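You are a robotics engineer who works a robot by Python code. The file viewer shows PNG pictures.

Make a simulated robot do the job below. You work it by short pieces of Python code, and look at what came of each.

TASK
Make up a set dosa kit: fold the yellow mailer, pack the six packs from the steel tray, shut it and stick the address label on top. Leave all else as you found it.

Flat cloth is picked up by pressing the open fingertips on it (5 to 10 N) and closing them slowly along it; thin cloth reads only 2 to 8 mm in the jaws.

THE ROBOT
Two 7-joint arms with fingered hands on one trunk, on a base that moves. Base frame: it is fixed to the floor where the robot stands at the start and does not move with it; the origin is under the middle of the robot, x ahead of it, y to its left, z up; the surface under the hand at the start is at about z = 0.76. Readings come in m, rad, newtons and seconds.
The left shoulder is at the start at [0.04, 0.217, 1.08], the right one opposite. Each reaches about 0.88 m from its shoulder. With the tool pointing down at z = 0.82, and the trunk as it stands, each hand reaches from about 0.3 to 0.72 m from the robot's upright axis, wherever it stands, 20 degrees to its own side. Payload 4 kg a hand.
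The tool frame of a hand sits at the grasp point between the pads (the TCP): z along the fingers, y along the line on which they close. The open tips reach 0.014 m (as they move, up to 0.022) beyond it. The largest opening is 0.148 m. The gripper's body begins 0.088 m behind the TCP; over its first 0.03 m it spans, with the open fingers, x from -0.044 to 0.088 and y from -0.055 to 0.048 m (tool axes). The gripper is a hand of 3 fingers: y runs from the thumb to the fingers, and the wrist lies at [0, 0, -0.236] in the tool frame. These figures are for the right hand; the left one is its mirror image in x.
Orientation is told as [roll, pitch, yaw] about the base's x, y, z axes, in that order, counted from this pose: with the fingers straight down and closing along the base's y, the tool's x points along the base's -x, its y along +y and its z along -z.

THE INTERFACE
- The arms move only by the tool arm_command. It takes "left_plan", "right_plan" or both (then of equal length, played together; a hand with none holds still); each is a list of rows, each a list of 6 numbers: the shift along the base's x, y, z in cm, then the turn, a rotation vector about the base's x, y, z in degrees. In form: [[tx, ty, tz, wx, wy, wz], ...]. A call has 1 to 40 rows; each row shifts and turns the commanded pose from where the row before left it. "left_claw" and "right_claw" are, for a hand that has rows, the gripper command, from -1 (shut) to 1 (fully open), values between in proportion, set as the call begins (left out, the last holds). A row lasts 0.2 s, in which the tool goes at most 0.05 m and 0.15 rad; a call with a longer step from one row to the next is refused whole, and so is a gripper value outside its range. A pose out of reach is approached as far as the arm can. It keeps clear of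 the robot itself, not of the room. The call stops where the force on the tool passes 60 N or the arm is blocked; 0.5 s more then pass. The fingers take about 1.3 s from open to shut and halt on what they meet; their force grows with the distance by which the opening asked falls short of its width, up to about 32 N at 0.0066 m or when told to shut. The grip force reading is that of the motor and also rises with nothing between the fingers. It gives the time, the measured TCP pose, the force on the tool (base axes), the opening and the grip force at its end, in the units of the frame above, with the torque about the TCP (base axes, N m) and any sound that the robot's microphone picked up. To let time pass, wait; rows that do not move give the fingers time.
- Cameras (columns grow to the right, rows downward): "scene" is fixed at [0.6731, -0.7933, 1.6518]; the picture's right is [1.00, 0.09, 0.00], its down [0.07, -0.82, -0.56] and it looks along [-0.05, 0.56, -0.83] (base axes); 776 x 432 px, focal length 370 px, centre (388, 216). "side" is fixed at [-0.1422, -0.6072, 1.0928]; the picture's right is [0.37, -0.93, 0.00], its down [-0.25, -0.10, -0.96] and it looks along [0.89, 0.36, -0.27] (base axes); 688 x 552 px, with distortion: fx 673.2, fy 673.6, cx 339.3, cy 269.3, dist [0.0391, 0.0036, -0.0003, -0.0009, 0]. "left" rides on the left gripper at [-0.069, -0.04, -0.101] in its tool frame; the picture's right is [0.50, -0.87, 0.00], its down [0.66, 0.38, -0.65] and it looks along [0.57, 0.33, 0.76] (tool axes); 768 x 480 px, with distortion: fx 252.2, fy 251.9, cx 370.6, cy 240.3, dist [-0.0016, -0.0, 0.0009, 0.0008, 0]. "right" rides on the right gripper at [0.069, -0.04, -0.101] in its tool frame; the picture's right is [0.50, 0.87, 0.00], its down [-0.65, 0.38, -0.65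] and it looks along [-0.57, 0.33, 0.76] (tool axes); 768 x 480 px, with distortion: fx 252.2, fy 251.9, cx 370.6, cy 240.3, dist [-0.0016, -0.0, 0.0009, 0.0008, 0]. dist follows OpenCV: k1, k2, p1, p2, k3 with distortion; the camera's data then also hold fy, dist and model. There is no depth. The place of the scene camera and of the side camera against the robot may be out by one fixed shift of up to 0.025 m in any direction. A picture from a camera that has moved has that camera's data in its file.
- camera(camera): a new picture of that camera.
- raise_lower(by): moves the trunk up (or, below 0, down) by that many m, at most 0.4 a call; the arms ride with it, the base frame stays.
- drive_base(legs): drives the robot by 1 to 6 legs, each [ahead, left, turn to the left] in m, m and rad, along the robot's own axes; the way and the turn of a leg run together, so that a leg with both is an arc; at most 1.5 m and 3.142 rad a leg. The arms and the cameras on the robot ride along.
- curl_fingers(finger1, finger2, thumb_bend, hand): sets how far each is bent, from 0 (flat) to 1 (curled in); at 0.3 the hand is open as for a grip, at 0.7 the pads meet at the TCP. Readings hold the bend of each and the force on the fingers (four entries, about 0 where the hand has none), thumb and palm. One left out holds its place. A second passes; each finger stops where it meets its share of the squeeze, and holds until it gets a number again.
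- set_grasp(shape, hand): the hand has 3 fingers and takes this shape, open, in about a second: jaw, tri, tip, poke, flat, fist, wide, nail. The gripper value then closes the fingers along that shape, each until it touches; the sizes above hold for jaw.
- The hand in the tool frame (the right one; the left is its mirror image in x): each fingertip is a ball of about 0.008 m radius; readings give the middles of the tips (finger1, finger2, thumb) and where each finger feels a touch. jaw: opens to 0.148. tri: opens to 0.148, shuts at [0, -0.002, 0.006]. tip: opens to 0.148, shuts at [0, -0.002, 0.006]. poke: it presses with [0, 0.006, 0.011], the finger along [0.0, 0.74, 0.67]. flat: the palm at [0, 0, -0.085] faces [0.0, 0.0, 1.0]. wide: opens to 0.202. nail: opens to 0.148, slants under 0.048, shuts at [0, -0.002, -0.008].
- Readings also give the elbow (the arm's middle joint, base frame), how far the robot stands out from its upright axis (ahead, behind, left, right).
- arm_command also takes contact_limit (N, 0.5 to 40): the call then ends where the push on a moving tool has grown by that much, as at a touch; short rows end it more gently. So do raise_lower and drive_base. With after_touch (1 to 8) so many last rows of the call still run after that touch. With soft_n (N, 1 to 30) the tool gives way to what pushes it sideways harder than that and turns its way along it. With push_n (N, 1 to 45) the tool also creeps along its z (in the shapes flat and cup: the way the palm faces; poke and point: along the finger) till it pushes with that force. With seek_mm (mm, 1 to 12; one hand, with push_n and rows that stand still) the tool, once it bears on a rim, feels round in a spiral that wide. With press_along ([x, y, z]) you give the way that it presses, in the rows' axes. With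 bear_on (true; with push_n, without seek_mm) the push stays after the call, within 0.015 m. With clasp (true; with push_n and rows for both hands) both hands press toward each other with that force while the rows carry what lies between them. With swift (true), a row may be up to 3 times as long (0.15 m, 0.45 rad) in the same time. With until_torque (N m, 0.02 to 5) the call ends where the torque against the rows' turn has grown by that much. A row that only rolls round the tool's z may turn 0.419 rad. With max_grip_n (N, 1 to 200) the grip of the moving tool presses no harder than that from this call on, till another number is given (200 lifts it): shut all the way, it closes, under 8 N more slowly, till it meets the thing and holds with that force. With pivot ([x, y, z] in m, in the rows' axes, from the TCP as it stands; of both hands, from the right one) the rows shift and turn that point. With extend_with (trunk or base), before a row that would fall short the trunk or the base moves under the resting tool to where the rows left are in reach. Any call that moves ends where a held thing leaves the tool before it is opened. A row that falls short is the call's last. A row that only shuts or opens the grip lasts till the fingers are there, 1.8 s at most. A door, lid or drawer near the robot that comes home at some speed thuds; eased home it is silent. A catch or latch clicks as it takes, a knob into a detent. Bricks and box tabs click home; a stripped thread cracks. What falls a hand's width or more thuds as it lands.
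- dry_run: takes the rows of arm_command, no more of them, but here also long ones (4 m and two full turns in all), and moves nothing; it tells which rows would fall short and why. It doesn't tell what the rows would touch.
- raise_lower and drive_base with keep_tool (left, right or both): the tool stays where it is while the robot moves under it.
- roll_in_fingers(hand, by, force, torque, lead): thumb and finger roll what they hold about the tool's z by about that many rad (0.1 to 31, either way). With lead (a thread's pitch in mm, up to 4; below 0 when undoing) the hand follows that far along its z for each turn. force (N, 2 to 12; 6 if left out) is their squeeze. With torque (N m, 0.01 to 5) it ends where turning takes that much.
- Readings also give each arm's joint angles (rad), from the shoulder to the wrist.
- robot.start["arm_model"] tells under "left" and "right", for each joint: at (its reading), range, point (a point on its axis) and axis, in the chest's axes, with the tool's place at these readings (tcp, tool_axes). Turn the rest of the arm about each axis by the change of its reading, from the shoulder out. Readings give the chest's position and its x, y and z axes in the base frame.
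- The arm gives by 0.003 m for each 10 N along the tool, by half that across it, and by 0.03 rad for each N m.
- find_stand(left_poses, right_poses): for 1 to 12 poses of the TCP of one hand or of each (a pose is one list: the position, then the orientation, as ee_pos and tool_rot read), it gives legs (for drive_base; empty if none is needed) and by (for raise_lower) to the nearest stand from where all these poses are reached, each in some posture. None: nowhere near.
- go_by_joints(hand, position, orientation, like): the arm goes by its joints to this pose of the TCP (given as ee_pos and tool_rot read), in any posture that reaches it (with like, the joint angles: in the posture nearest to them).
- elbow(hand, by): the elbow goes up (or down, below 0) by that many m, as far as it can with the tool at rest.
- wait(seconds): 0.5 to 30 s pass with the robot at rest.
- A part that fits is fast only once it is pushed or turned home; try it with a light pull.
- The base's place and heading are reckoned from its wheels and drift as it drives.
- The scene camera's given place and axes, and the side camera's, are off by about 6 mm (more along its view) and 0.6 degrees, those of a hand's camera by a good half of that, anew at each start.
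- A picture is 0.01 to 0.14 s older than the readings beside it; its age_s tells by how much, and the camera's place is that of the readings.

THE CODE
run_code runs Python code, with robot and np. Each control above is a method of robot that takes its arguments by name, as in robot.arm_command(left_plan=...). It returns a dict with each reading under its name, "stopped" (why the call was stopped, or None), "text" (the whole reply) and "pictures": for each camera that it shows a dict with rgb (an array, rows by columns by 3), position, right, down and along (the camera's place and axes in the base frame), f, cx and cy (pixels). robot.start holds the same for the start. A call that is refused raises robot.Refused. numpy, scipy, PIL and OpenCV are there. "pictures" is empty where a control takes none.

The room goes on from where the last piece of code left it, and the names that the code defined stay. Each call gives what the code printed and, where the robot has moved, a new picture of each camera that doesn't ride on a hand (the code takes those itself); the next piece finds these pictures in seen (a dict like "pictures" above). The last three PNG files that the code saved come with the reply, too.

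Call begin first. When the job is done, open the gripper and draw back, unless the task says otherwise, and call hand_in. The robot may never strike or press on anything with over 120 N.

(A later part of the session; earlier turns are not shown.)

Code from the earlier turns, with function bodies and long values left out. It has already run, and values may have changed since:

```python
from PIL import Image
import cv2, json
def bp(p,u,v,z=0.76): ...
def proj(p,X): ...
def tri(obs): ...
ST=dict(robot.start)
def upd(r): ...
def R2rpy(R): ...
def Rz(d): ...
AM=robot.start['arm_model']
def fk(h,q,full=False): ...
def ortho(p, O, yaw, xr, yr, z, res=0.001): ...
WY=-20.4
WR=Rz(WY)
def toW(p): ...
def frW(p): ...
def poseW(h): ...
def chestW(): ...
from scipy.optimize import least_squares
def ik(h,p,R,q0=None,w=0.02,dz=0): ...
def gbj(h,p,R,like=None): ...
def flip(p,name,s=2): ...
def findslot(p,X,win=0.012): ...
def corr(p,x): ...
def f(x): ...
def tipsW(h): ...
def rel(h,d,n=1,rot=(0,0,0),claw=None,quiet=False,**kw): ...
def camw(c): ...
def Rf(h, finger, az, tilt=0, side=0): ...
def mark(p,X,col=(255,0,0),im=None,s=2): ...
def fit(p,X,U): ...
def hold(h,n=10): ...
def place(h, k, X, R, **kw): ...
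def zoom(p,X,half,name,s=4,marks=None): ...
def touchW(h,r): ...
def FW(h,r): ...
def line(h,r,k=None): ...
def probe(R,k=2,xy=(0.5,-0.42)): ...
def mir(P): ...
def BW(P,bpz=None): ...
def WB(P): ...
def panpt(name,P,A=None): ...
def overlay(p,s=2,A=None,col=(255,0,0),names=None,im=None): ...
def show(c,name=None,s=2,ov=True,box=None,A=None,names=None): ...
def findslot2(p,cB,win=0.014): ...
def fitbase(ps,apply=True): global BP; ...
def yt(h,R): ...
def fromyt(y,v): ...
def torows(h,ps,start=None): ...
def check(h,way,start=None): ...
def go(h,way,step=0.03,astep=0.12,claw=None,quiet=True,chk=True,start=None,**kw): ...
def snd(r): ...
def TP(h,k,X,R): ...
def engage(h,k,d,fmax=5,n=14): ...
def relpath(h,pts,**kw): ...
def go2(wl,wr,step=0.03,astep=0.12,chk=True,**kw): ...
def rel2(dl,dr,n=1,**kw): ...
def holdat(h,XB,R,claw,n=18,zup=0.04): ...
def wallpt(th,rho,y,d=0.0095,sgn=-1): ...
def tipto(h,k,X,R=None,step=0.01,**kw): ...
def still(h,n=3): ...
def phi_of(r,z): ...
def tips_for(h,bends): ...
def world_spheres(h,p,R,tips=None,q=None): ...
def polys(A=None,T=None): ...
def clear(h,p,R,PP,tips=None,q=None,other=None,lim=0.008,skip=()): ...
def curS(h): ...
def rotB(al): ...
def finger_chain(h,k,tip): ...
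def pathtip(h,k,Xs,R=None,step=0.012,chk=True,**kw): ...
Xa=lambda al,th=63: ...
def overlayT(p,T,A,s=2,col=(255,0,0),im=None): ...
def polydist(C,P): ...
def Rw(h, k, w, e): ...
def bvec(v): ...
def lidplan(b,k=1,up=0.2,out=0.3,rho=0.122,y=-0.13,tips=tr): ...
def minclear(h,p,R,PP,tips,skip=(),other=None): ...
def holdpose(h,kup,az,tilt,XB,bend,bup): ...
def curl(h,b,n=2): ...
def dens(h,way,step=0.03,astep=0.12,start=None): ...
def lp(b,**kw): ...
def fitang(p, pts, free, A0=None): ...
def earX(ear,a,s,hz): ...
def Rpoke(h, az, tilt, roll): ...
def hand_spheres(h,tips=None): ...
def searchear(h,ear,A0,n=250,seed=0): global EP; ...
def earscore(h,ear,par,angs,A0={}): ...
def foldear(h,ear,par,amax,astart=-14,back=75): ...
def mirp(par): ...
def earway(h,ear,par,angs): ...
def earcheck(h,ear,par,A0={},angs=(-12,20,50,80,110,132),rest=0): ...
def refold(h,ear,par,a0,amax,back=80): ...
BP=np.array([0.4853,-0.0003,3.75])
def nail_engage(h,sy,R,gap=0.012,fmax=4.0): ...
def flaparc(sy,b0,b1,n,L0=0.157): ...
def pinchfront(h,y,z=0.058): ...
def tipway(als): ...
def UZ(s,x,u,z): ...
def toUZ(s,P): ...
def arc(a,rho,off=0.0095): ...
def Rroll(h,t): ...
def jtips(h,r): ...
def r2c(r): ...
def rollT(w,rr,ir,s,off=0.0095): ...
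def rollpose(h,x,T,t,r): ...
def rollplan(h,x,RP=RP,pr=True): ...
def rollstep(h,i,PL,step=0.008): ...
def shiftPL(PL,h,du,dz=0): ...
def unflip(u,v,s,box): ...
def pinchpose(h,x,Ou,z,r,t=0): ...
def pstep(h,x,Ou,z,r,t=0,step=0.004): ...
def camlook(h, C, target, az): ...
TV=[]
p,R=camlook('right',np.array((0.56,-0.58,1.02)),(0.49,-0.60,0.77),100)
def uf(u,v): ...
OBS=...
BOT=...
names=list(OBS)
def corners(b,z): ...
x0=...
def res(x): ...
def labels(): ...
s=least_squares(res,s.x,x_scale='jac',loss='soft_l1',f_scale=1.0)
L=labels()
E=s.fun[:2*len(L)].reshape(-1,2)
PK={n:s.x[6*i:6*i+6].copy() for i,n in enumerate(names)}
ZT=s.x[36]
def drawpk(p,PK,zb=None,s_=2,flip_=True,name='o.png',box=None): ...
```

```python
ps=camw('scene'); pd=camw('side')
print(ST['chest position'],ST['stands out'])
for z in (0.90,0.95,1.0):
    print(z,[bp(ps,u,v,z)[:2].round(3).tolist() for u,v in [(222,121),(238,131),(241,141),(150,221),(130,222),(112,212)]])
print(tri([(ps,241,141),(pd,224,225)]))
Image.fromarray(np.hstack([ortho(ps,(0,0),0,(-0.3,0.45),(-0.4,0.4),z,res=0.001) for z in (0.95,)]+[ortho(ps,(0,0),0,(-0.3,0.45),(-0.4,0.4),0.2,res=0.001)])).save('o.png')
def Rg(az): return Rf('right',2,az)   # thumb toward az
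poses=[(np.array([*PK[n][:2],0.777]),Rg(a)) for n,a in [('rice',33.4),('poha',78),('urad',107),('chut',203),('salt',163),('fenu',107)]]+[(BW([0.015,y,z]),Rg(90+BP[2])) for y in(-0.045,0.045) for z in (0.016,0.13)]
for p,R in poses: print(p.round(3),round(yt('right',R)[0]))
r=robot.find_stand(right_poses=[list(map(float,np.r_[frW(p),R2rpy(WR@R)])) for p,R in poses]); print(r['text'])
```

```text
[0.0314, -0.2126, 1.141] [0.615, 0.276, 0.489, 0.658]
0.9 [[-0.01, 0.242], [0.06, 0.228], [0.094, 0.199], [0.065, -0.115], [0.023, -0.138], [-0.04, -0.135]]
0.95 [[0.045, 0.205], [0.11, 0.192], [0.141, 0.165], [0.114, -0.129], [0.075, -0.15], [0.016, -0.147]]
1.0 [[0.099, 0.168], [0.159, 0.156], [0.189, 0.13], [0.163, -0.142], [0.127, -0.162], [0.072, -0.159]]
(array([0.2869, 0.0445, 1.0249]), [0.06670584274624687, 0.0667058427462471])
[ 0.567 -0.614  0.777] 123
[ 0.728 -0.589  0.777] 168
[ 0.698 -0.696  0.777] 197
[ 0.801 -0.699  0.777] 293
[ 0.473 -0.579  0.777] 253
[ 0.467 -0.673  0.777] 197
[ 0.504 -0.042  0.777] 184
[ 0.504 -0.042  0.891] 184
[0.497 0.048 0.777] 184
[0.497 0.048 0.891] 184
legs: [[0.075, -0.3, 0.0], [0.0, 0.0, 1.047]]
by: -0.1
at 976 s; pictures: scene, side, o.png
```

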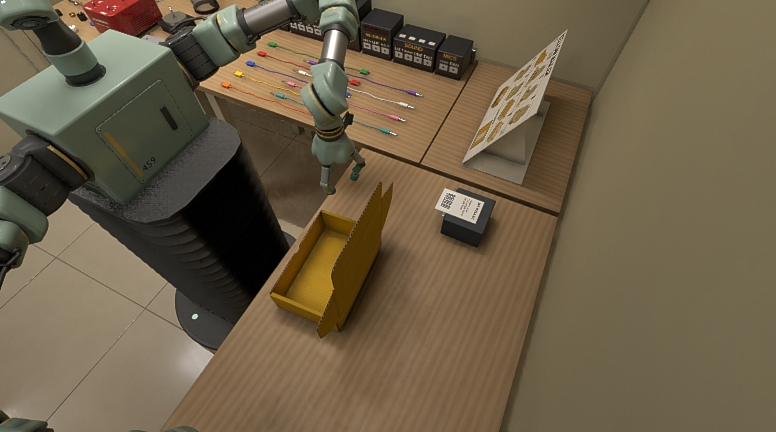

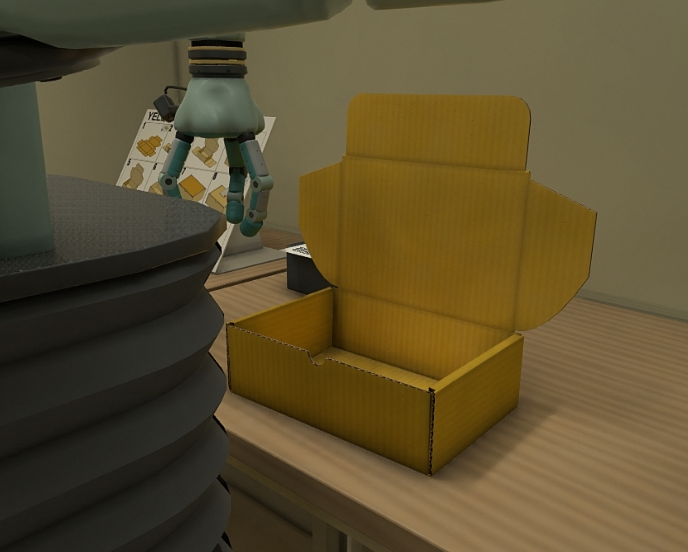

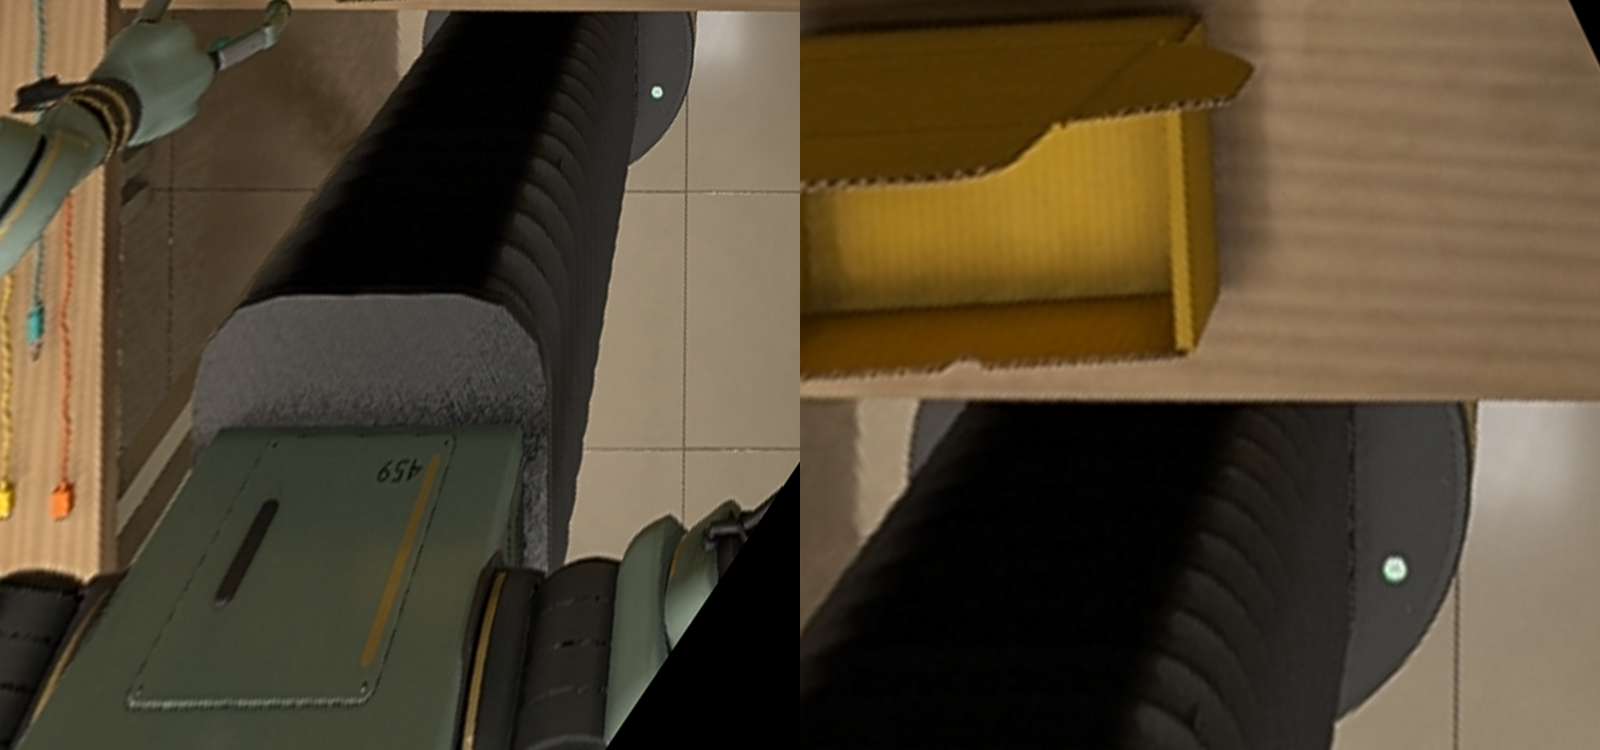

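```python
PK['urad']=np.array([0.6983,-0.6963,17.35,0.0896,0.0546,0.0172])
def iks(stand,p,R,q0,h='right',dz=0):
    M=Rz(stand[2]); ps_=M.T@(np.array(p)-[stand[0],stand[1],0]); q,e1,e2=ik(h,ps_,M.T@R,q0,dz=dz)
    c,C=chestW(); el=M@(C@fk(h,q,True)[2][3]+c+[0,0,dz])+[stand[0],stand[1],0]
    rg=np.array(AM[h]['range']); return q,e1,e2,el,np.minimum(q-rg[:,0],rg[:,1]-q).min()
def Rg(az): return Rf('right',1,az)   # finger2 toward az
poses=[(n,np.array([*PK[n][:2],0.777]),Rg(a)) for n,a in [('rice',33.4),('poha',78),('urad',107),('chut',203),('chut',23),('salt',163),('fenu',107)]]+[('box',BW([0.012,y,z]),Rg(90+BP[2])) for y in(-0.055,0.035) for z in (0.016,0.13)]
q0=[1.482, 0.539, -1.737, 1.758, -2.176, 1.634, 1.203]
print(AM['right']['range'])
for st in [(0.06,-0.36,45),(0.06,-0.38,55)]:
  for dz in (-0.05,):
    print(st,dz)
    for n,p,R in poses:
        q,e1,e2,el,m=iks(st,p,R,q0,dz=dz); print(' ',n,round(e1,3),round(e2,3),'elbow',el.round(2),'margin',round(m,2),q.round(2))
```

```text
[[-1.15192, 2.96706], [-0.40143, 2.56563], [-2.56563, 2.56563], [0.03491, 2.51327], [-2.86234, 2.86234], [-2.86234, 2.86234], [-3.00197, 3.00197]]
(0.06, -0.36, 45) -0.05
  rice 0.0 0.0 elbow [ 0.39 -0.82  1.08] margin 0.33 [ 1.57  2.01 -1.86  2.19 -2.21  1.59  2.02]
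  poha 0.0 0.0 elbow [ 0.51 -0.74  1.09] margin 0.82 [ 1.48  1.64 -1.75  1.56 -2.02  1.55  0.99]
  urad 0.0 0.0 elbow [ 0.45 -0.79  1.1 ] margin 0.72 [ 1.43  1.84 -1.75  1.54 -1.95  1.5   0.26]
  chut 0.0 0.0 elbow [ 0.53 -0.71  1.08] margin 0.79 [ 1.45  1.54 -1.78  0.94 -1.83  1.55 -1.74]
  chut 0.0 0.0 elbow [ 0.53 -0.71  1.08] margin 0.81 [ 1.43  1.54 -1.76  0.94 -1.83  1.55  1.4 ]
  salt 0.002 0.053 elbow [ 0.45 -0.76  1.23] margin 0.02 [ 0.39  2.05 -1.28  2.49 -2.14  0.83  0.49]
  fenu 0.0 0.0 elbow [ 0.3  -0.84  1.15] margin 0.12 [ 1.26  2.31 -1.85  2.39 -2.17  1.26  0.78]
  box 0.0 0.0 elbow [ 0.57 -0.32  1.05] margin 0.63 [ 1.44  0.4  -1.62  1.52 -2.23  1.77  1.82]
  box 0.0 0.0 elbow [ 0.57 -0.32  1.12] margin 0.75 [ 1.66  0.41 -1.6   1.54 -2.11  1.92  1.75]
  box 0.0 0.0 elbow [ 0.51 -0.24  1.05] margin 0.52 [ 1.46  0.12 -1.64  1.06 -2.17  1.74  1.65]
  box 0.0 0.0 elbow [ 0.51 -0.24  1.12] margin 0.54 [ 1.66  0.13 -1.63  1.09 -2.09  1.91  1.58]
(0.06, -0.38, 55) -0.05
  rice 0.0 0.0 elbow [ 0.39 -0.82  1.08] margin 0.28 [ 1.58  2.26 -1.87  2.23 -2.24  1.6   1.99]
  poha 0.0 0.0 elbow [ 0.51 -0.74  1.09] margin 0.69 [ 1.48  1.87 -1.78  1.64 -2.01  1.52  1.02]
  urad 0.0 0.0 elbow [ 0.45 -0.79  1.11] margin 0.49 [ 1.42  2.07 -1.8   1.59 -1.92  1.44  0.28]
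  chut 0.0 0.0 elbow [ 0.53 -0.72  1.09] margin 0.75 [ 1.44  1.78 -1.82  1.04 -1.78  1.5  -1.7 ]
  chut 0.0 0.0 elbow [ 0.53 -0.72  1.08] margin 0.68 [ 1.56  1.79 -1.89  1.04 -1.86  1.54  1.43]
  salt 0.004 0.094 elbow [ 0.5  -0.68  1.27] margin 0.02 [ 0.21  2.18 -1.48  2.49 -2.26  0.4   0.81]
  fenu 0.0 0.0 elbow [ 0.3  -0.83  1.18] margin 0.05 [ 1.21  2.52 -1.96  2.41 -2.14  1.11  0.81]
  box 0.0 0.0 elbow [ 0.59 -0.32  1.05] margin 0.62 [ 1.43  0.59 -1.6   1.62 -2.24  1.77  1.91]
  box 0.0 0.0 elbow [ 0.59 -0.32  1.12] margin 0.74 [ 1.66  0.6  -1.59  1.65 -2.13  1.94  1.83]
  box 0.0 0.0 elbow [ 0.54 -0.24  1.05] margin 0.68 [ 1.45  0.33 -1.62  1.2  -2.18  1.74  1.75]
  box 0.0 0.0 elbow [ 0.54 -0.24  1.12] margin 0.75 [ 1.66  0.35 -1.62  1.23 -2.1   1.92  1.68]
at 976 s; pictures: none, as the robot has not moved
```

```python
st=(0.06,-0.35,32)
for n,p,R in poses:
    q,e1,e2,el,m=iks(st,p,R,q0,dz=-0.03); print(' ',n,round(e1,3),round(e2,3),'elbow',el.round(2),'margin',round(m,2),q.round(2))
go('left',[(np.array([0.36,0.30,1.0]),poseW('left')[1])],step=0.04)
go('right',[(np.array([0.50,-0.52,1.0]),Rg(90)),(np.array([0.36,-0.38,1.0]),Rg(90))],step=0.04)
print(ST['stands out'],toW(ST['right_elbow']),toW(ST['left_elbow']))
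def standW():
    x,y,a=ST['robot x, y, heading']; return np.r_[toW([x,y,0])[:2],np.degrees(a)-WY if abs(WY)>3.2 else np.degrees(a-WY)]
print(WY,standW())
```

```text
rice 0.0 0.0 elbow [ 0.41 -0.82  1.1 ] margin 0.43 [ 1.46  1.64 -1.82  2.08 -2.18  1.49  2.11]
  poha 0.0 0.0 elbow [ 0.5  -0.73  1.09] margin 0.84 [ 1.44  1.28 -1.72  1.4  -2.01  1.53  0.97]
  urad 0.0 0.0 elbow [ 0.45 -0.79  1.1 ] margin 0.79 [ 1.45  1.49 -1.77  1.42 -1.96  1.48  0.27]
  chut 0.0 0.0 elbow [ 0.53 -0.69  1.08] margin 0.64 [ 1.4   1.14 -1.73  0.68 -1.83  1.57 -1.83]
  chut 0.0 0.0 elbow [ 0.53 -0.69  1.07] margin 0.64 [ 1.34  1.14 -1.6   0.68 -1.92  1.61  1.3 ]
  salt 0.0 0.0 elbow [ 0.4  -0.83  1.11] margin 0.07 [ 1.32  1.67 -1.78  2.44 -2.35  1.49  0.2 ]
  fenu 0.0 0.0 elbow [ 0.31 -0.87  1.13] margin 0.18 [ 1.31  1.95 -1.82  2.33 -2.24  1.36  0.83]
  box 0.0 0.0 elbow [ 0.52 -0.33  1.05] margin 0.5 [ 1.42  0.1  -1.65  1.27 -2.22  1.72  1.67]
  box 0.0 0.0 elbow [ 0.53 -0.33  1.13] margin 0.52 [ 1.63  0.12 -1.61  1.32 -2.11  1.88  1.62]
  box 0.0 0.0 elbow [ 0.44 -0.23  1.06] margin 0.16 [ 1.42 -0.25 -1.67  0.65 -2.13  1.7   1.4 ]
  box 0.0 0.0 elbow [ 0.45 -0.24  1.13] margin 0.19 [ 1.63 -0.21 -1.65  0.75 -2.07  1.88  1.36]
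[0.446, 0.276, 0.6, 0.632] [ 0.1535 -0.5647  1.1848] [0.1912 0.5253 1.2664]
-20.4 [-0.      0.0001  0.2892]
at 982 s; pictures: scene, side
```

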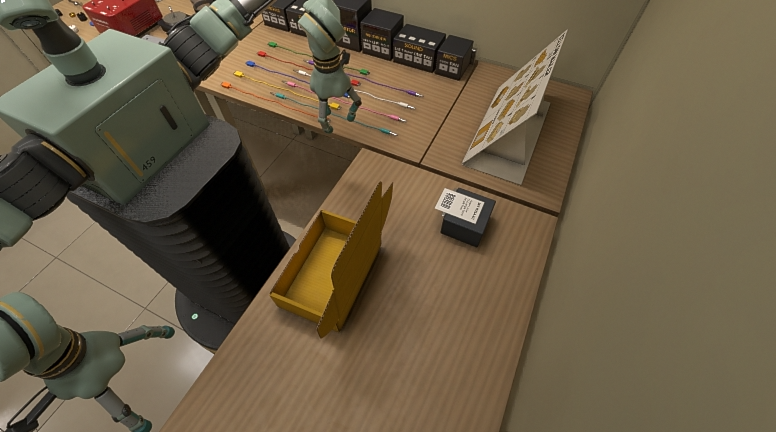

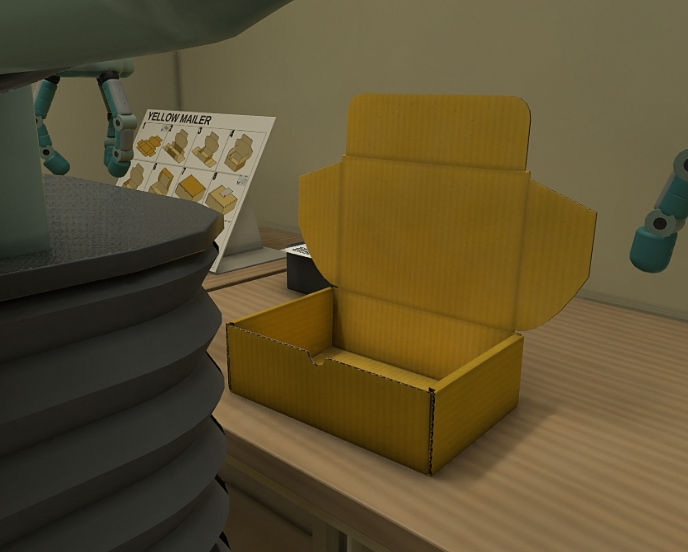

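```python
r=upd(robot.drive_base(legs=[[0.06,-0.34,0.0],[0,0,0.625]])); print(r['stopped'],standW(),ST['chest position']); snd(r)
print(poseW('right')[0],yt('right',poseW('right')[1]),poseW('left')[0])
pr=show('right','r.png'); show('scene','s.png',s=3,box=(100,50,550,432))
```

```text
None [ 0.0607 -0.3429 35.2396] [-0.0309, -0.5539, 1.1413]
[ 0.5787 -0.4501  1.0021] (np.float64(95.11383972481849), array([-0.0049, -0.0014, -0.    ])) [0.1818 0.106  1.0016]
at 986 s; pictures: scene, side, r.png, s.png
```

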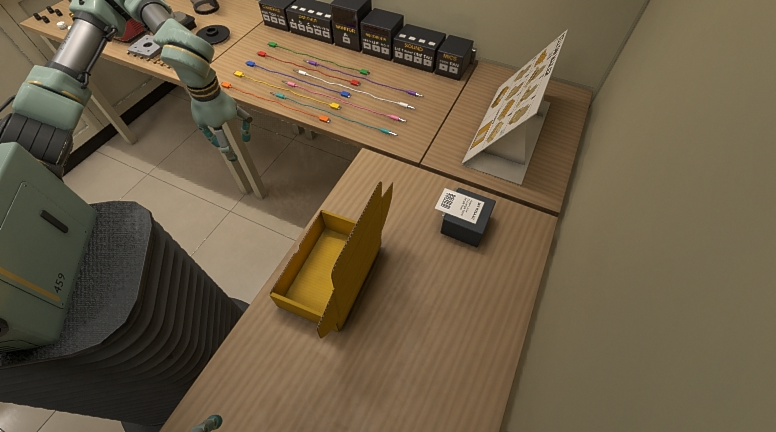

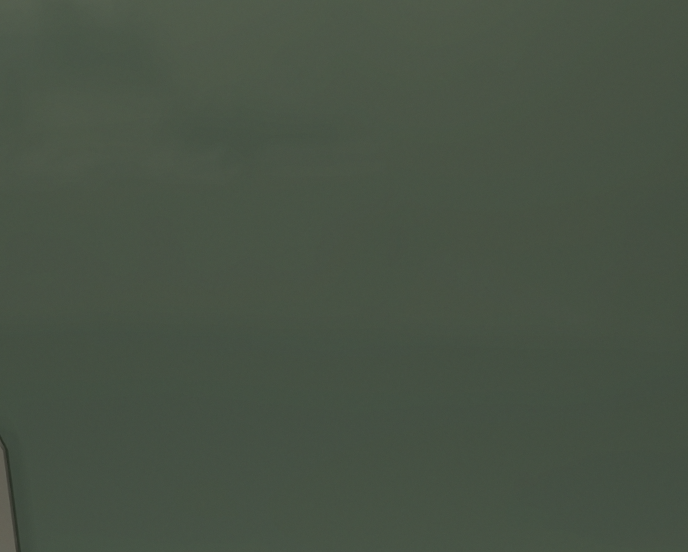

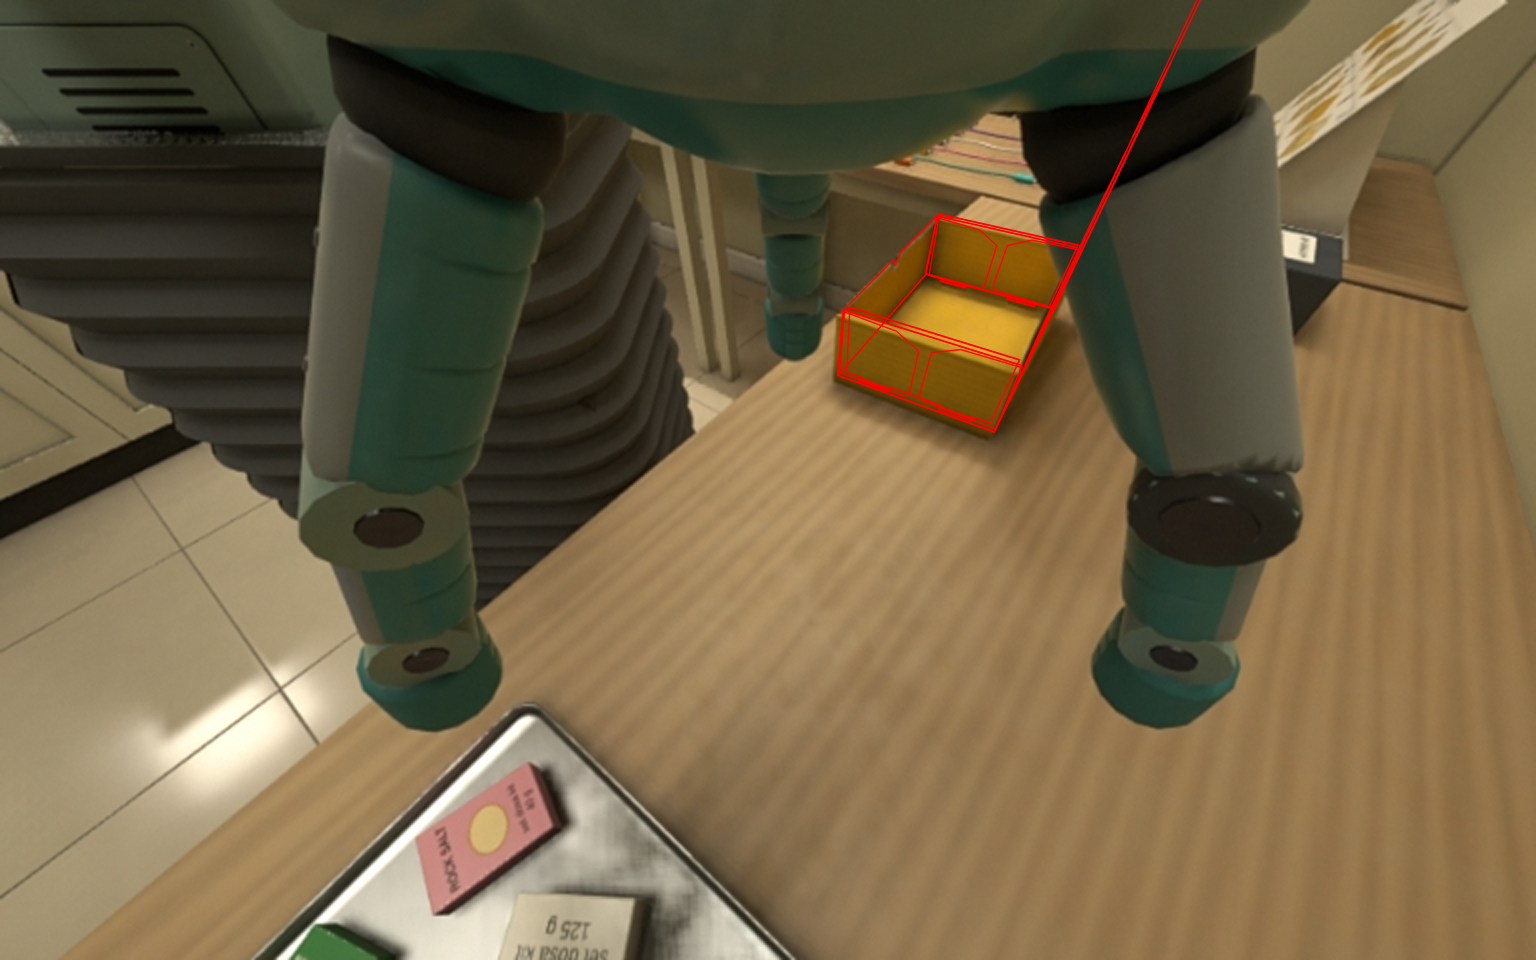

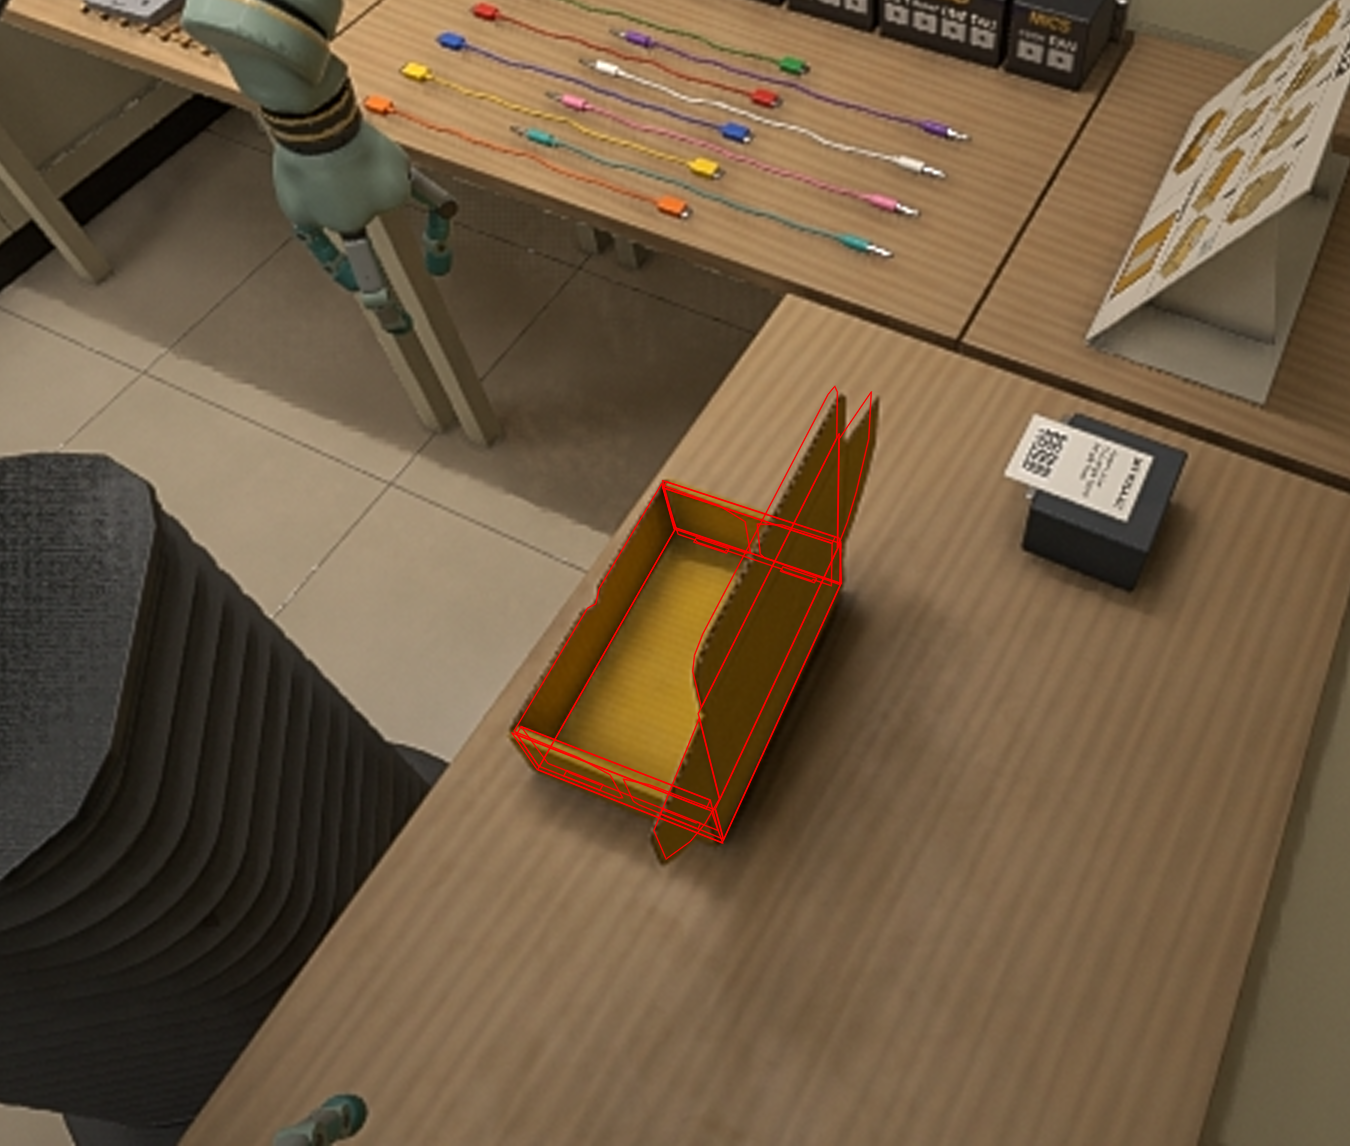

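```python
from scipy.ndimage import map_coordinates
from scipy.optimize import minimize
def pkedges(b,cam_):
    z0=ZT if len(b)<7 else b[6]; T=corners(b,z0+b[5]); B_=corners(b,z0); E=[]
    for j in range(4):
        a,c=T[j],T[(j+1)%4]; n=np.cross(c-a,[0,0,1.]); n/=np.linalg.norm(n)
        if n@(a-T.mean(0))<0: n=-n
        t=np.linspace(0.08,0.92,14)[:,None]; E.append((a+(c-a)*t,n,1.0))
        if n@(cam_-a)>0.01: E.append((B_[j]+(c-a)*t,n,0.5))
    return E
def pkscore(p,im,b):
    sc=0
    for P,n,w in pkedges(b,p['position']):
        uv=proj(p,P); tv=uv[-1]-uv[0]; nv=np.array([-tv[1],tv[0]])/np.linalg.norm(tv)
        a=uv+nv*1.0;c=uv-nv*1.0
        d=np.linalg.norm(np.stack([map_coordinates(im[...,k],a[:,::-1].T,order=1,mode='nearest')-map_coordinates(im[...,k],c[:,::-1].T,order=1,mode='nearest') for k in range(3)],1),axis=1)
        sc+=w*np.sqrt(d+4).sum()
    return sc
def fitpk(p,b,rng=0.009,ar=3):
    im=cv2.GaussianBlur(p['rgb'].astype(np.float32),(0,0),0.6); b=b.copy(); best=[]
    f=lambda d:-pkscore(p,im,np.r_[b[:3]+d*[0.001,0.001,1],b[3:]])
    g=np.arange(-rng*1000,rng*1000+.1,1.5)
    best=sorted((f(np.array([x,y,a])),x,y,a) for x in g for y in g for a in np.arange(-ar,ar+.1,3))[:4]
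    o=min((minimize(f,np.array(t[1:]),method='Nelder-Mead',options=dict(xatol=0.05,fatol=0.05,initial_simplex=np.array(t[1:])+np.vstack([np.zeros(3),np.eye(3)]))) for t in best),key=lambda s:s.fun)
    print('shift mm/deg',o.x.round(1),'score',round(-o.fun)); b[:3]+=o.x*[0.001,0.001,1]; return b
R=Rg(33.4)
go('right',[(np.array([*PK['rice'][:2],0.95]),R),(np.array([*PK['rice'][:2],0.85]),R)],step=0.04,claw=0.6); still('right',2)
pr=camw('right')
for n in ('rice',): PK[n]=fitpk(pr,PK[n])
drawpk(pr,PK,name='a.png'); print(ST['right_joint angles'],toW(ST['right_elbow']))
```

```text
shift mm/deg [-2.9 -6.8 -0.5] score 473
[1.934, 1.815, -2.005, 2.142, -2.288, 1.88, 1.871] [ 0.3826 -0.8242  1.1005]
at 990 s; pictures: scene, side, a.png
```

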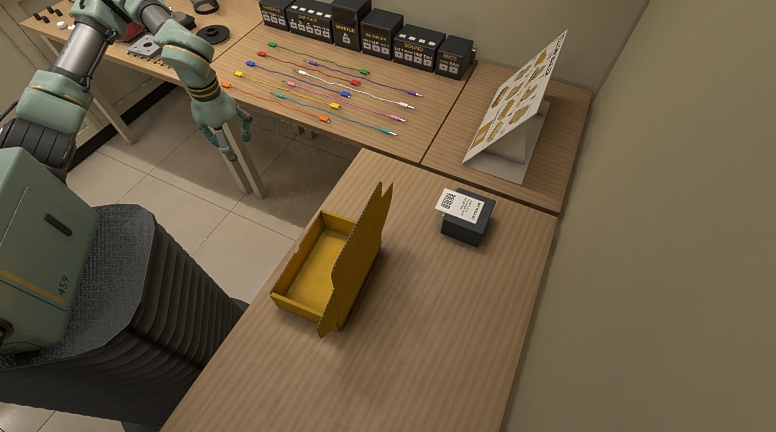

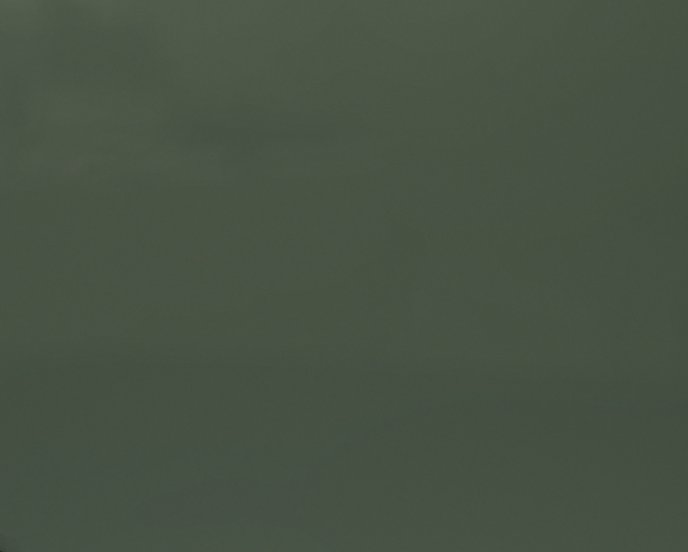

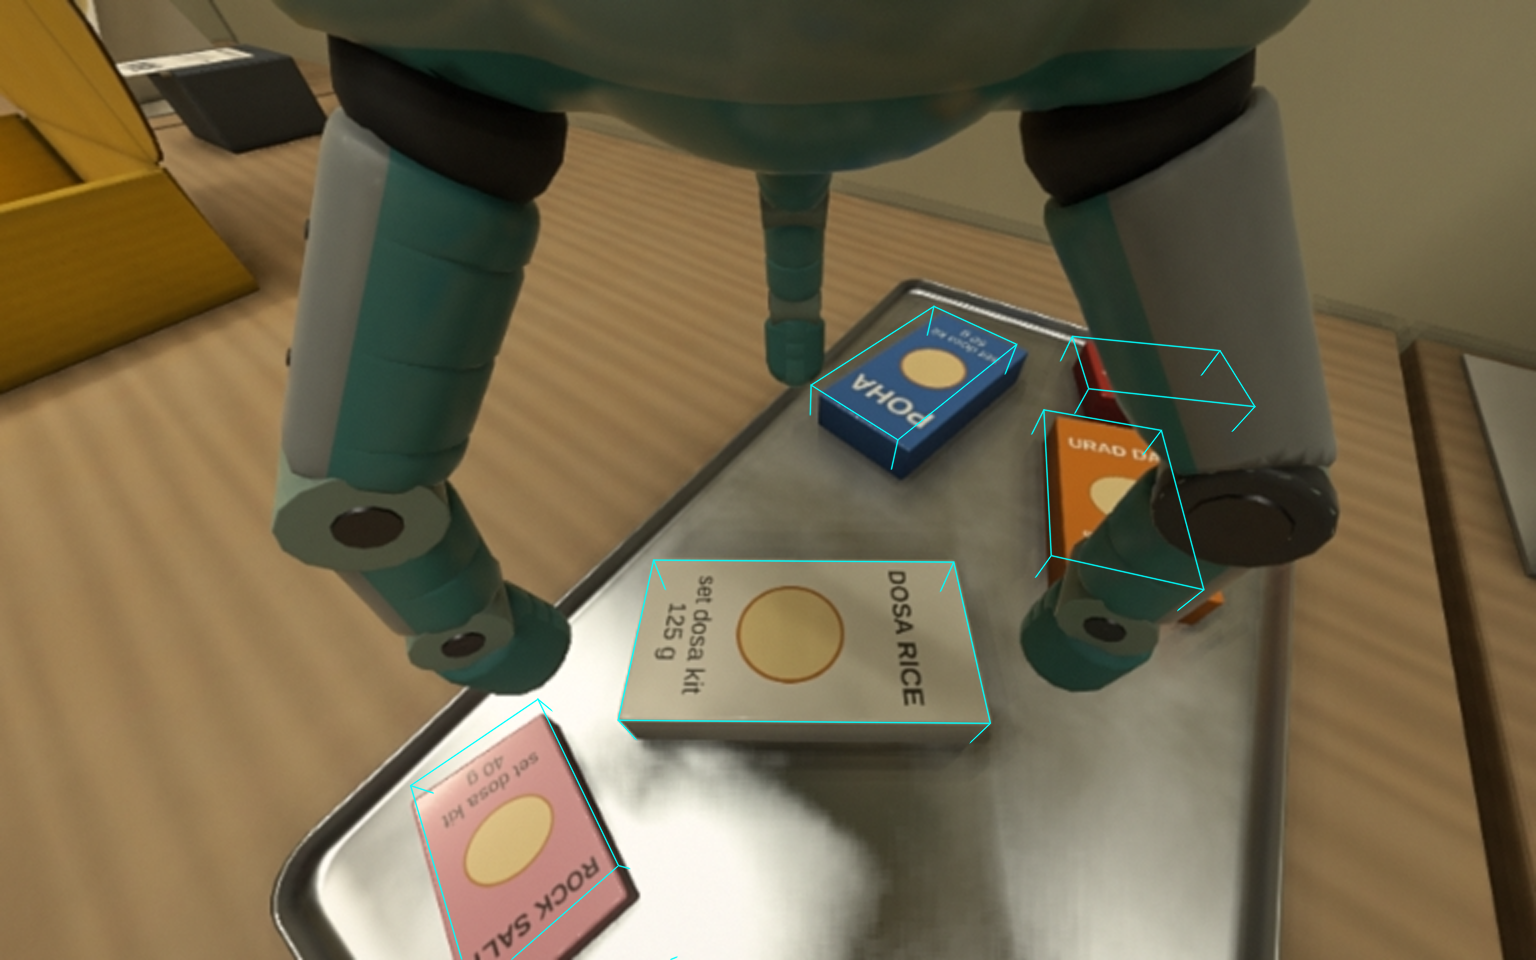

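```python
DR_=np.array([-0.0029,-0.0068])
for n in PK:
    if n!='rice': PK[n][:2]+=DR_; PK[n][2]-=0.3
TRAY=np.array([0.427,0.840,-0.759,-0.526])+[DR_[0],DR_[0],DR_[1],DR_[1]]
def pkpolys(PKs,skip=()):
    D={}
    for n,b in PKs.items():
        if n in skip: continue
        z0=ZT if len(b)<7 else b[6]; T=corners(b,z0+b[5]); B_=corners(b,z0); D[n+'_top']=T
        for j in range(4): D[n+'_%d'%j]=np.array([T[j],T[(j+1)%4],B_[(j+1)%4],B_[j]])
    return D
def traypolys():
    x0,x1,y0,y1=TRAY; ring=lambda d,z:np.array([(x0+d,y0+d,z),(x0+d,y1-d,z),(x1-d,y1-d,z),(x1-d,y0+d,z)])
    a,b,c=ring(0,0.773),ring(0.004,0.773),ring(0.011,0.762); D={}
    for j in range(4):
        k=(j+1)%4; D['rim%d'%j]=np.array([a[j],a[k],b[k],b[j]]); D['slope%d'%j]=np.array([b[j],b[k],c[k],c[j]])
    return D
def gpose(b,az,D,ztip,rf=None):
    e=np.array([np.cos(np.radians(az)),np.sin(np.radians(az)),0]); rf=(D+0.016)/1.5 if rf is None else rf
    z0=ZT if len(b)<7 else b[6]
    return np.array([b[0],b[1],z0+ztip+0.006])-e*(D/2+0.008-0.5*rf),Rg(az)
b=PK['rice']; p,R=gpose(b,b[2]+90,b[4],0.012)
print(clear('right',p,R,{**pkpolys(PK),**traypolys()},tips=jtips('right',0.059)))
go('right',[(p+[0,0,0.035],R)],claw=r2c(0.059)); r=go('right',[(p,R)],step=0.006,contact_limit=3); line('right',r)
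drawpk(camw('right'),PK,name='a.png')
```

```text
f0dist/rice_3 4, f2dist/rice_3 4, f2dist/rice_top 4, f0dist/rice_top 4, f0tip/rice_3 4, f2tip/rice_3 4, f0dist/rice_0 5
tip [[0.5021, -0.6021, 0.7762], [0.6032, -0.5969, 0.7761], [0.5571, -0.6879, 0.7769]] F [-0.2  0.  -0.4] ff [0.0, 0.0, 0.0, 0.0] touch None  []
at 994 s; pictures: scene, side, a.png
```

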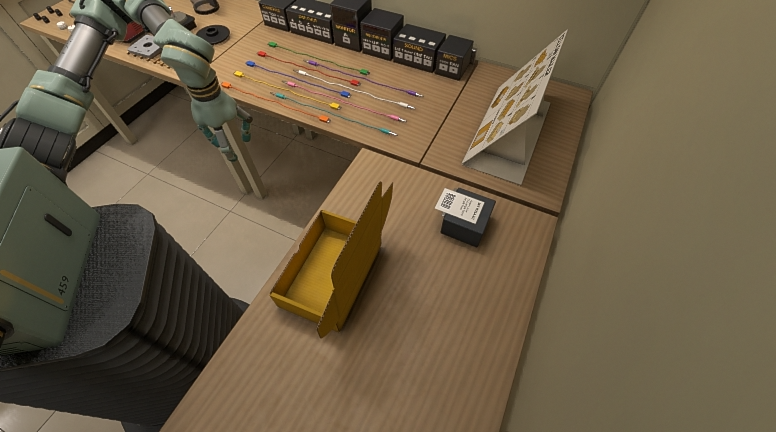

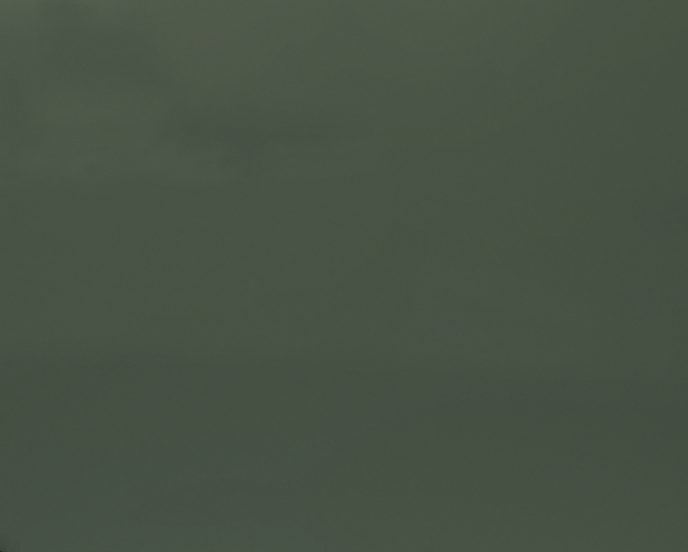

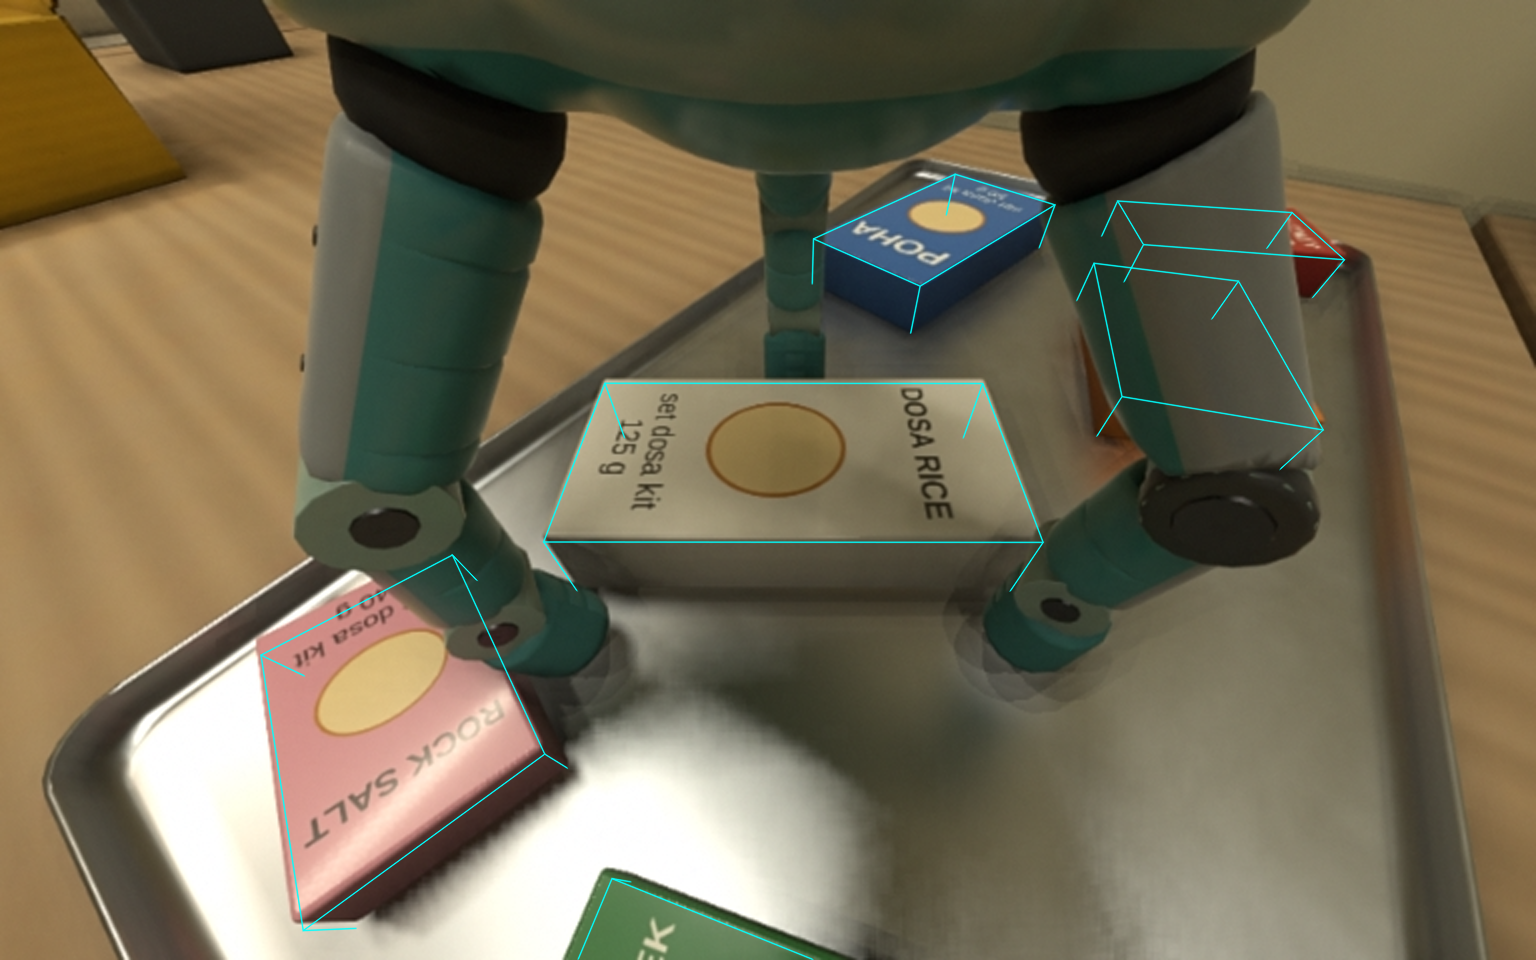

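```python
def gstate(r,h='right'):
    T=np.array(r[h+'_fingertips']); print('r',np.hypot(T[:,0],T[:,1]).round(4),'z',T[:,2].round(4),'ff',r[h+'_finger forces'],'w',r[h+'_grip_width'],'F',FW(h,r).round(1),r['stopped'] or '')
r=rel('right',[0,0,-0.001],n=1,quiet=True)
r=rel('right',[0,0,0],n=1,claw=-1,max_grip_n=10,quiet=True); gstate(r)
r=still('right'); gstate(r)
pg=poseW('right'); HOLD=pg[1].T@(np.array([*PK['rice'][:2],ZT])-pg[0]); print(HOLD)
r=rel('right',[0,0,0.03],n=5,quiet=True); gstate(r)
r=rel('right',[0,0,0.07],n=4,quiet=True); r=still('right'); gstate(r)
def heldb(n,HOLD,dyaw=0):
    p,R=poseW('right'); c=p+R@HOLD; e=R@[np.cos(np.radians(150)),0.5,0]
    return np.array([c[0],c[1],np.degrees(np.arctan2(e[1],e[0]))-90+dyaw,*PK[n][3:6],c[2]])
drawpk(camw('right'),{'h':heldb('rice',HOLD)},name='a.png')
```

```text
r [0.0418 0.0521 0.0392] z [0.0062 0.0059 0.0061] ff [0.0, 1.0, 0.1, 0.0, 1.4, 0.0] w 0.0683 F [-0.2 -0.1  0. ] 
r [0.031  0.0521 0.0343] z [0.0055 0.0059 0.0052] ff [5.7, 12.6, 0.0, 0.0, 7.0, 0.1] w 0.0625 F [-0.2 -0.1  0. ] 
[-0.0116  0.0069  0.0176]
r [0.0286 0.0532 0.031 ] z [0.0038 0.0059 0.005 ] ff [5.6, 11.6, 0.1, 0.0, 6.0, 0.1] w 0.0606 F [ 0.2 -0.5 -0.4] 
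r [0.0291 0.0527 0.031 ] z [0.0041 0.0061 0.005 ] ff [5.1, 11.0, 0.0, 0.1, 5.9, 0.0] w 0.0605 F [-0.2  0.1 -1.5]
at 1001 s; pictures: scene, side, a.png
```

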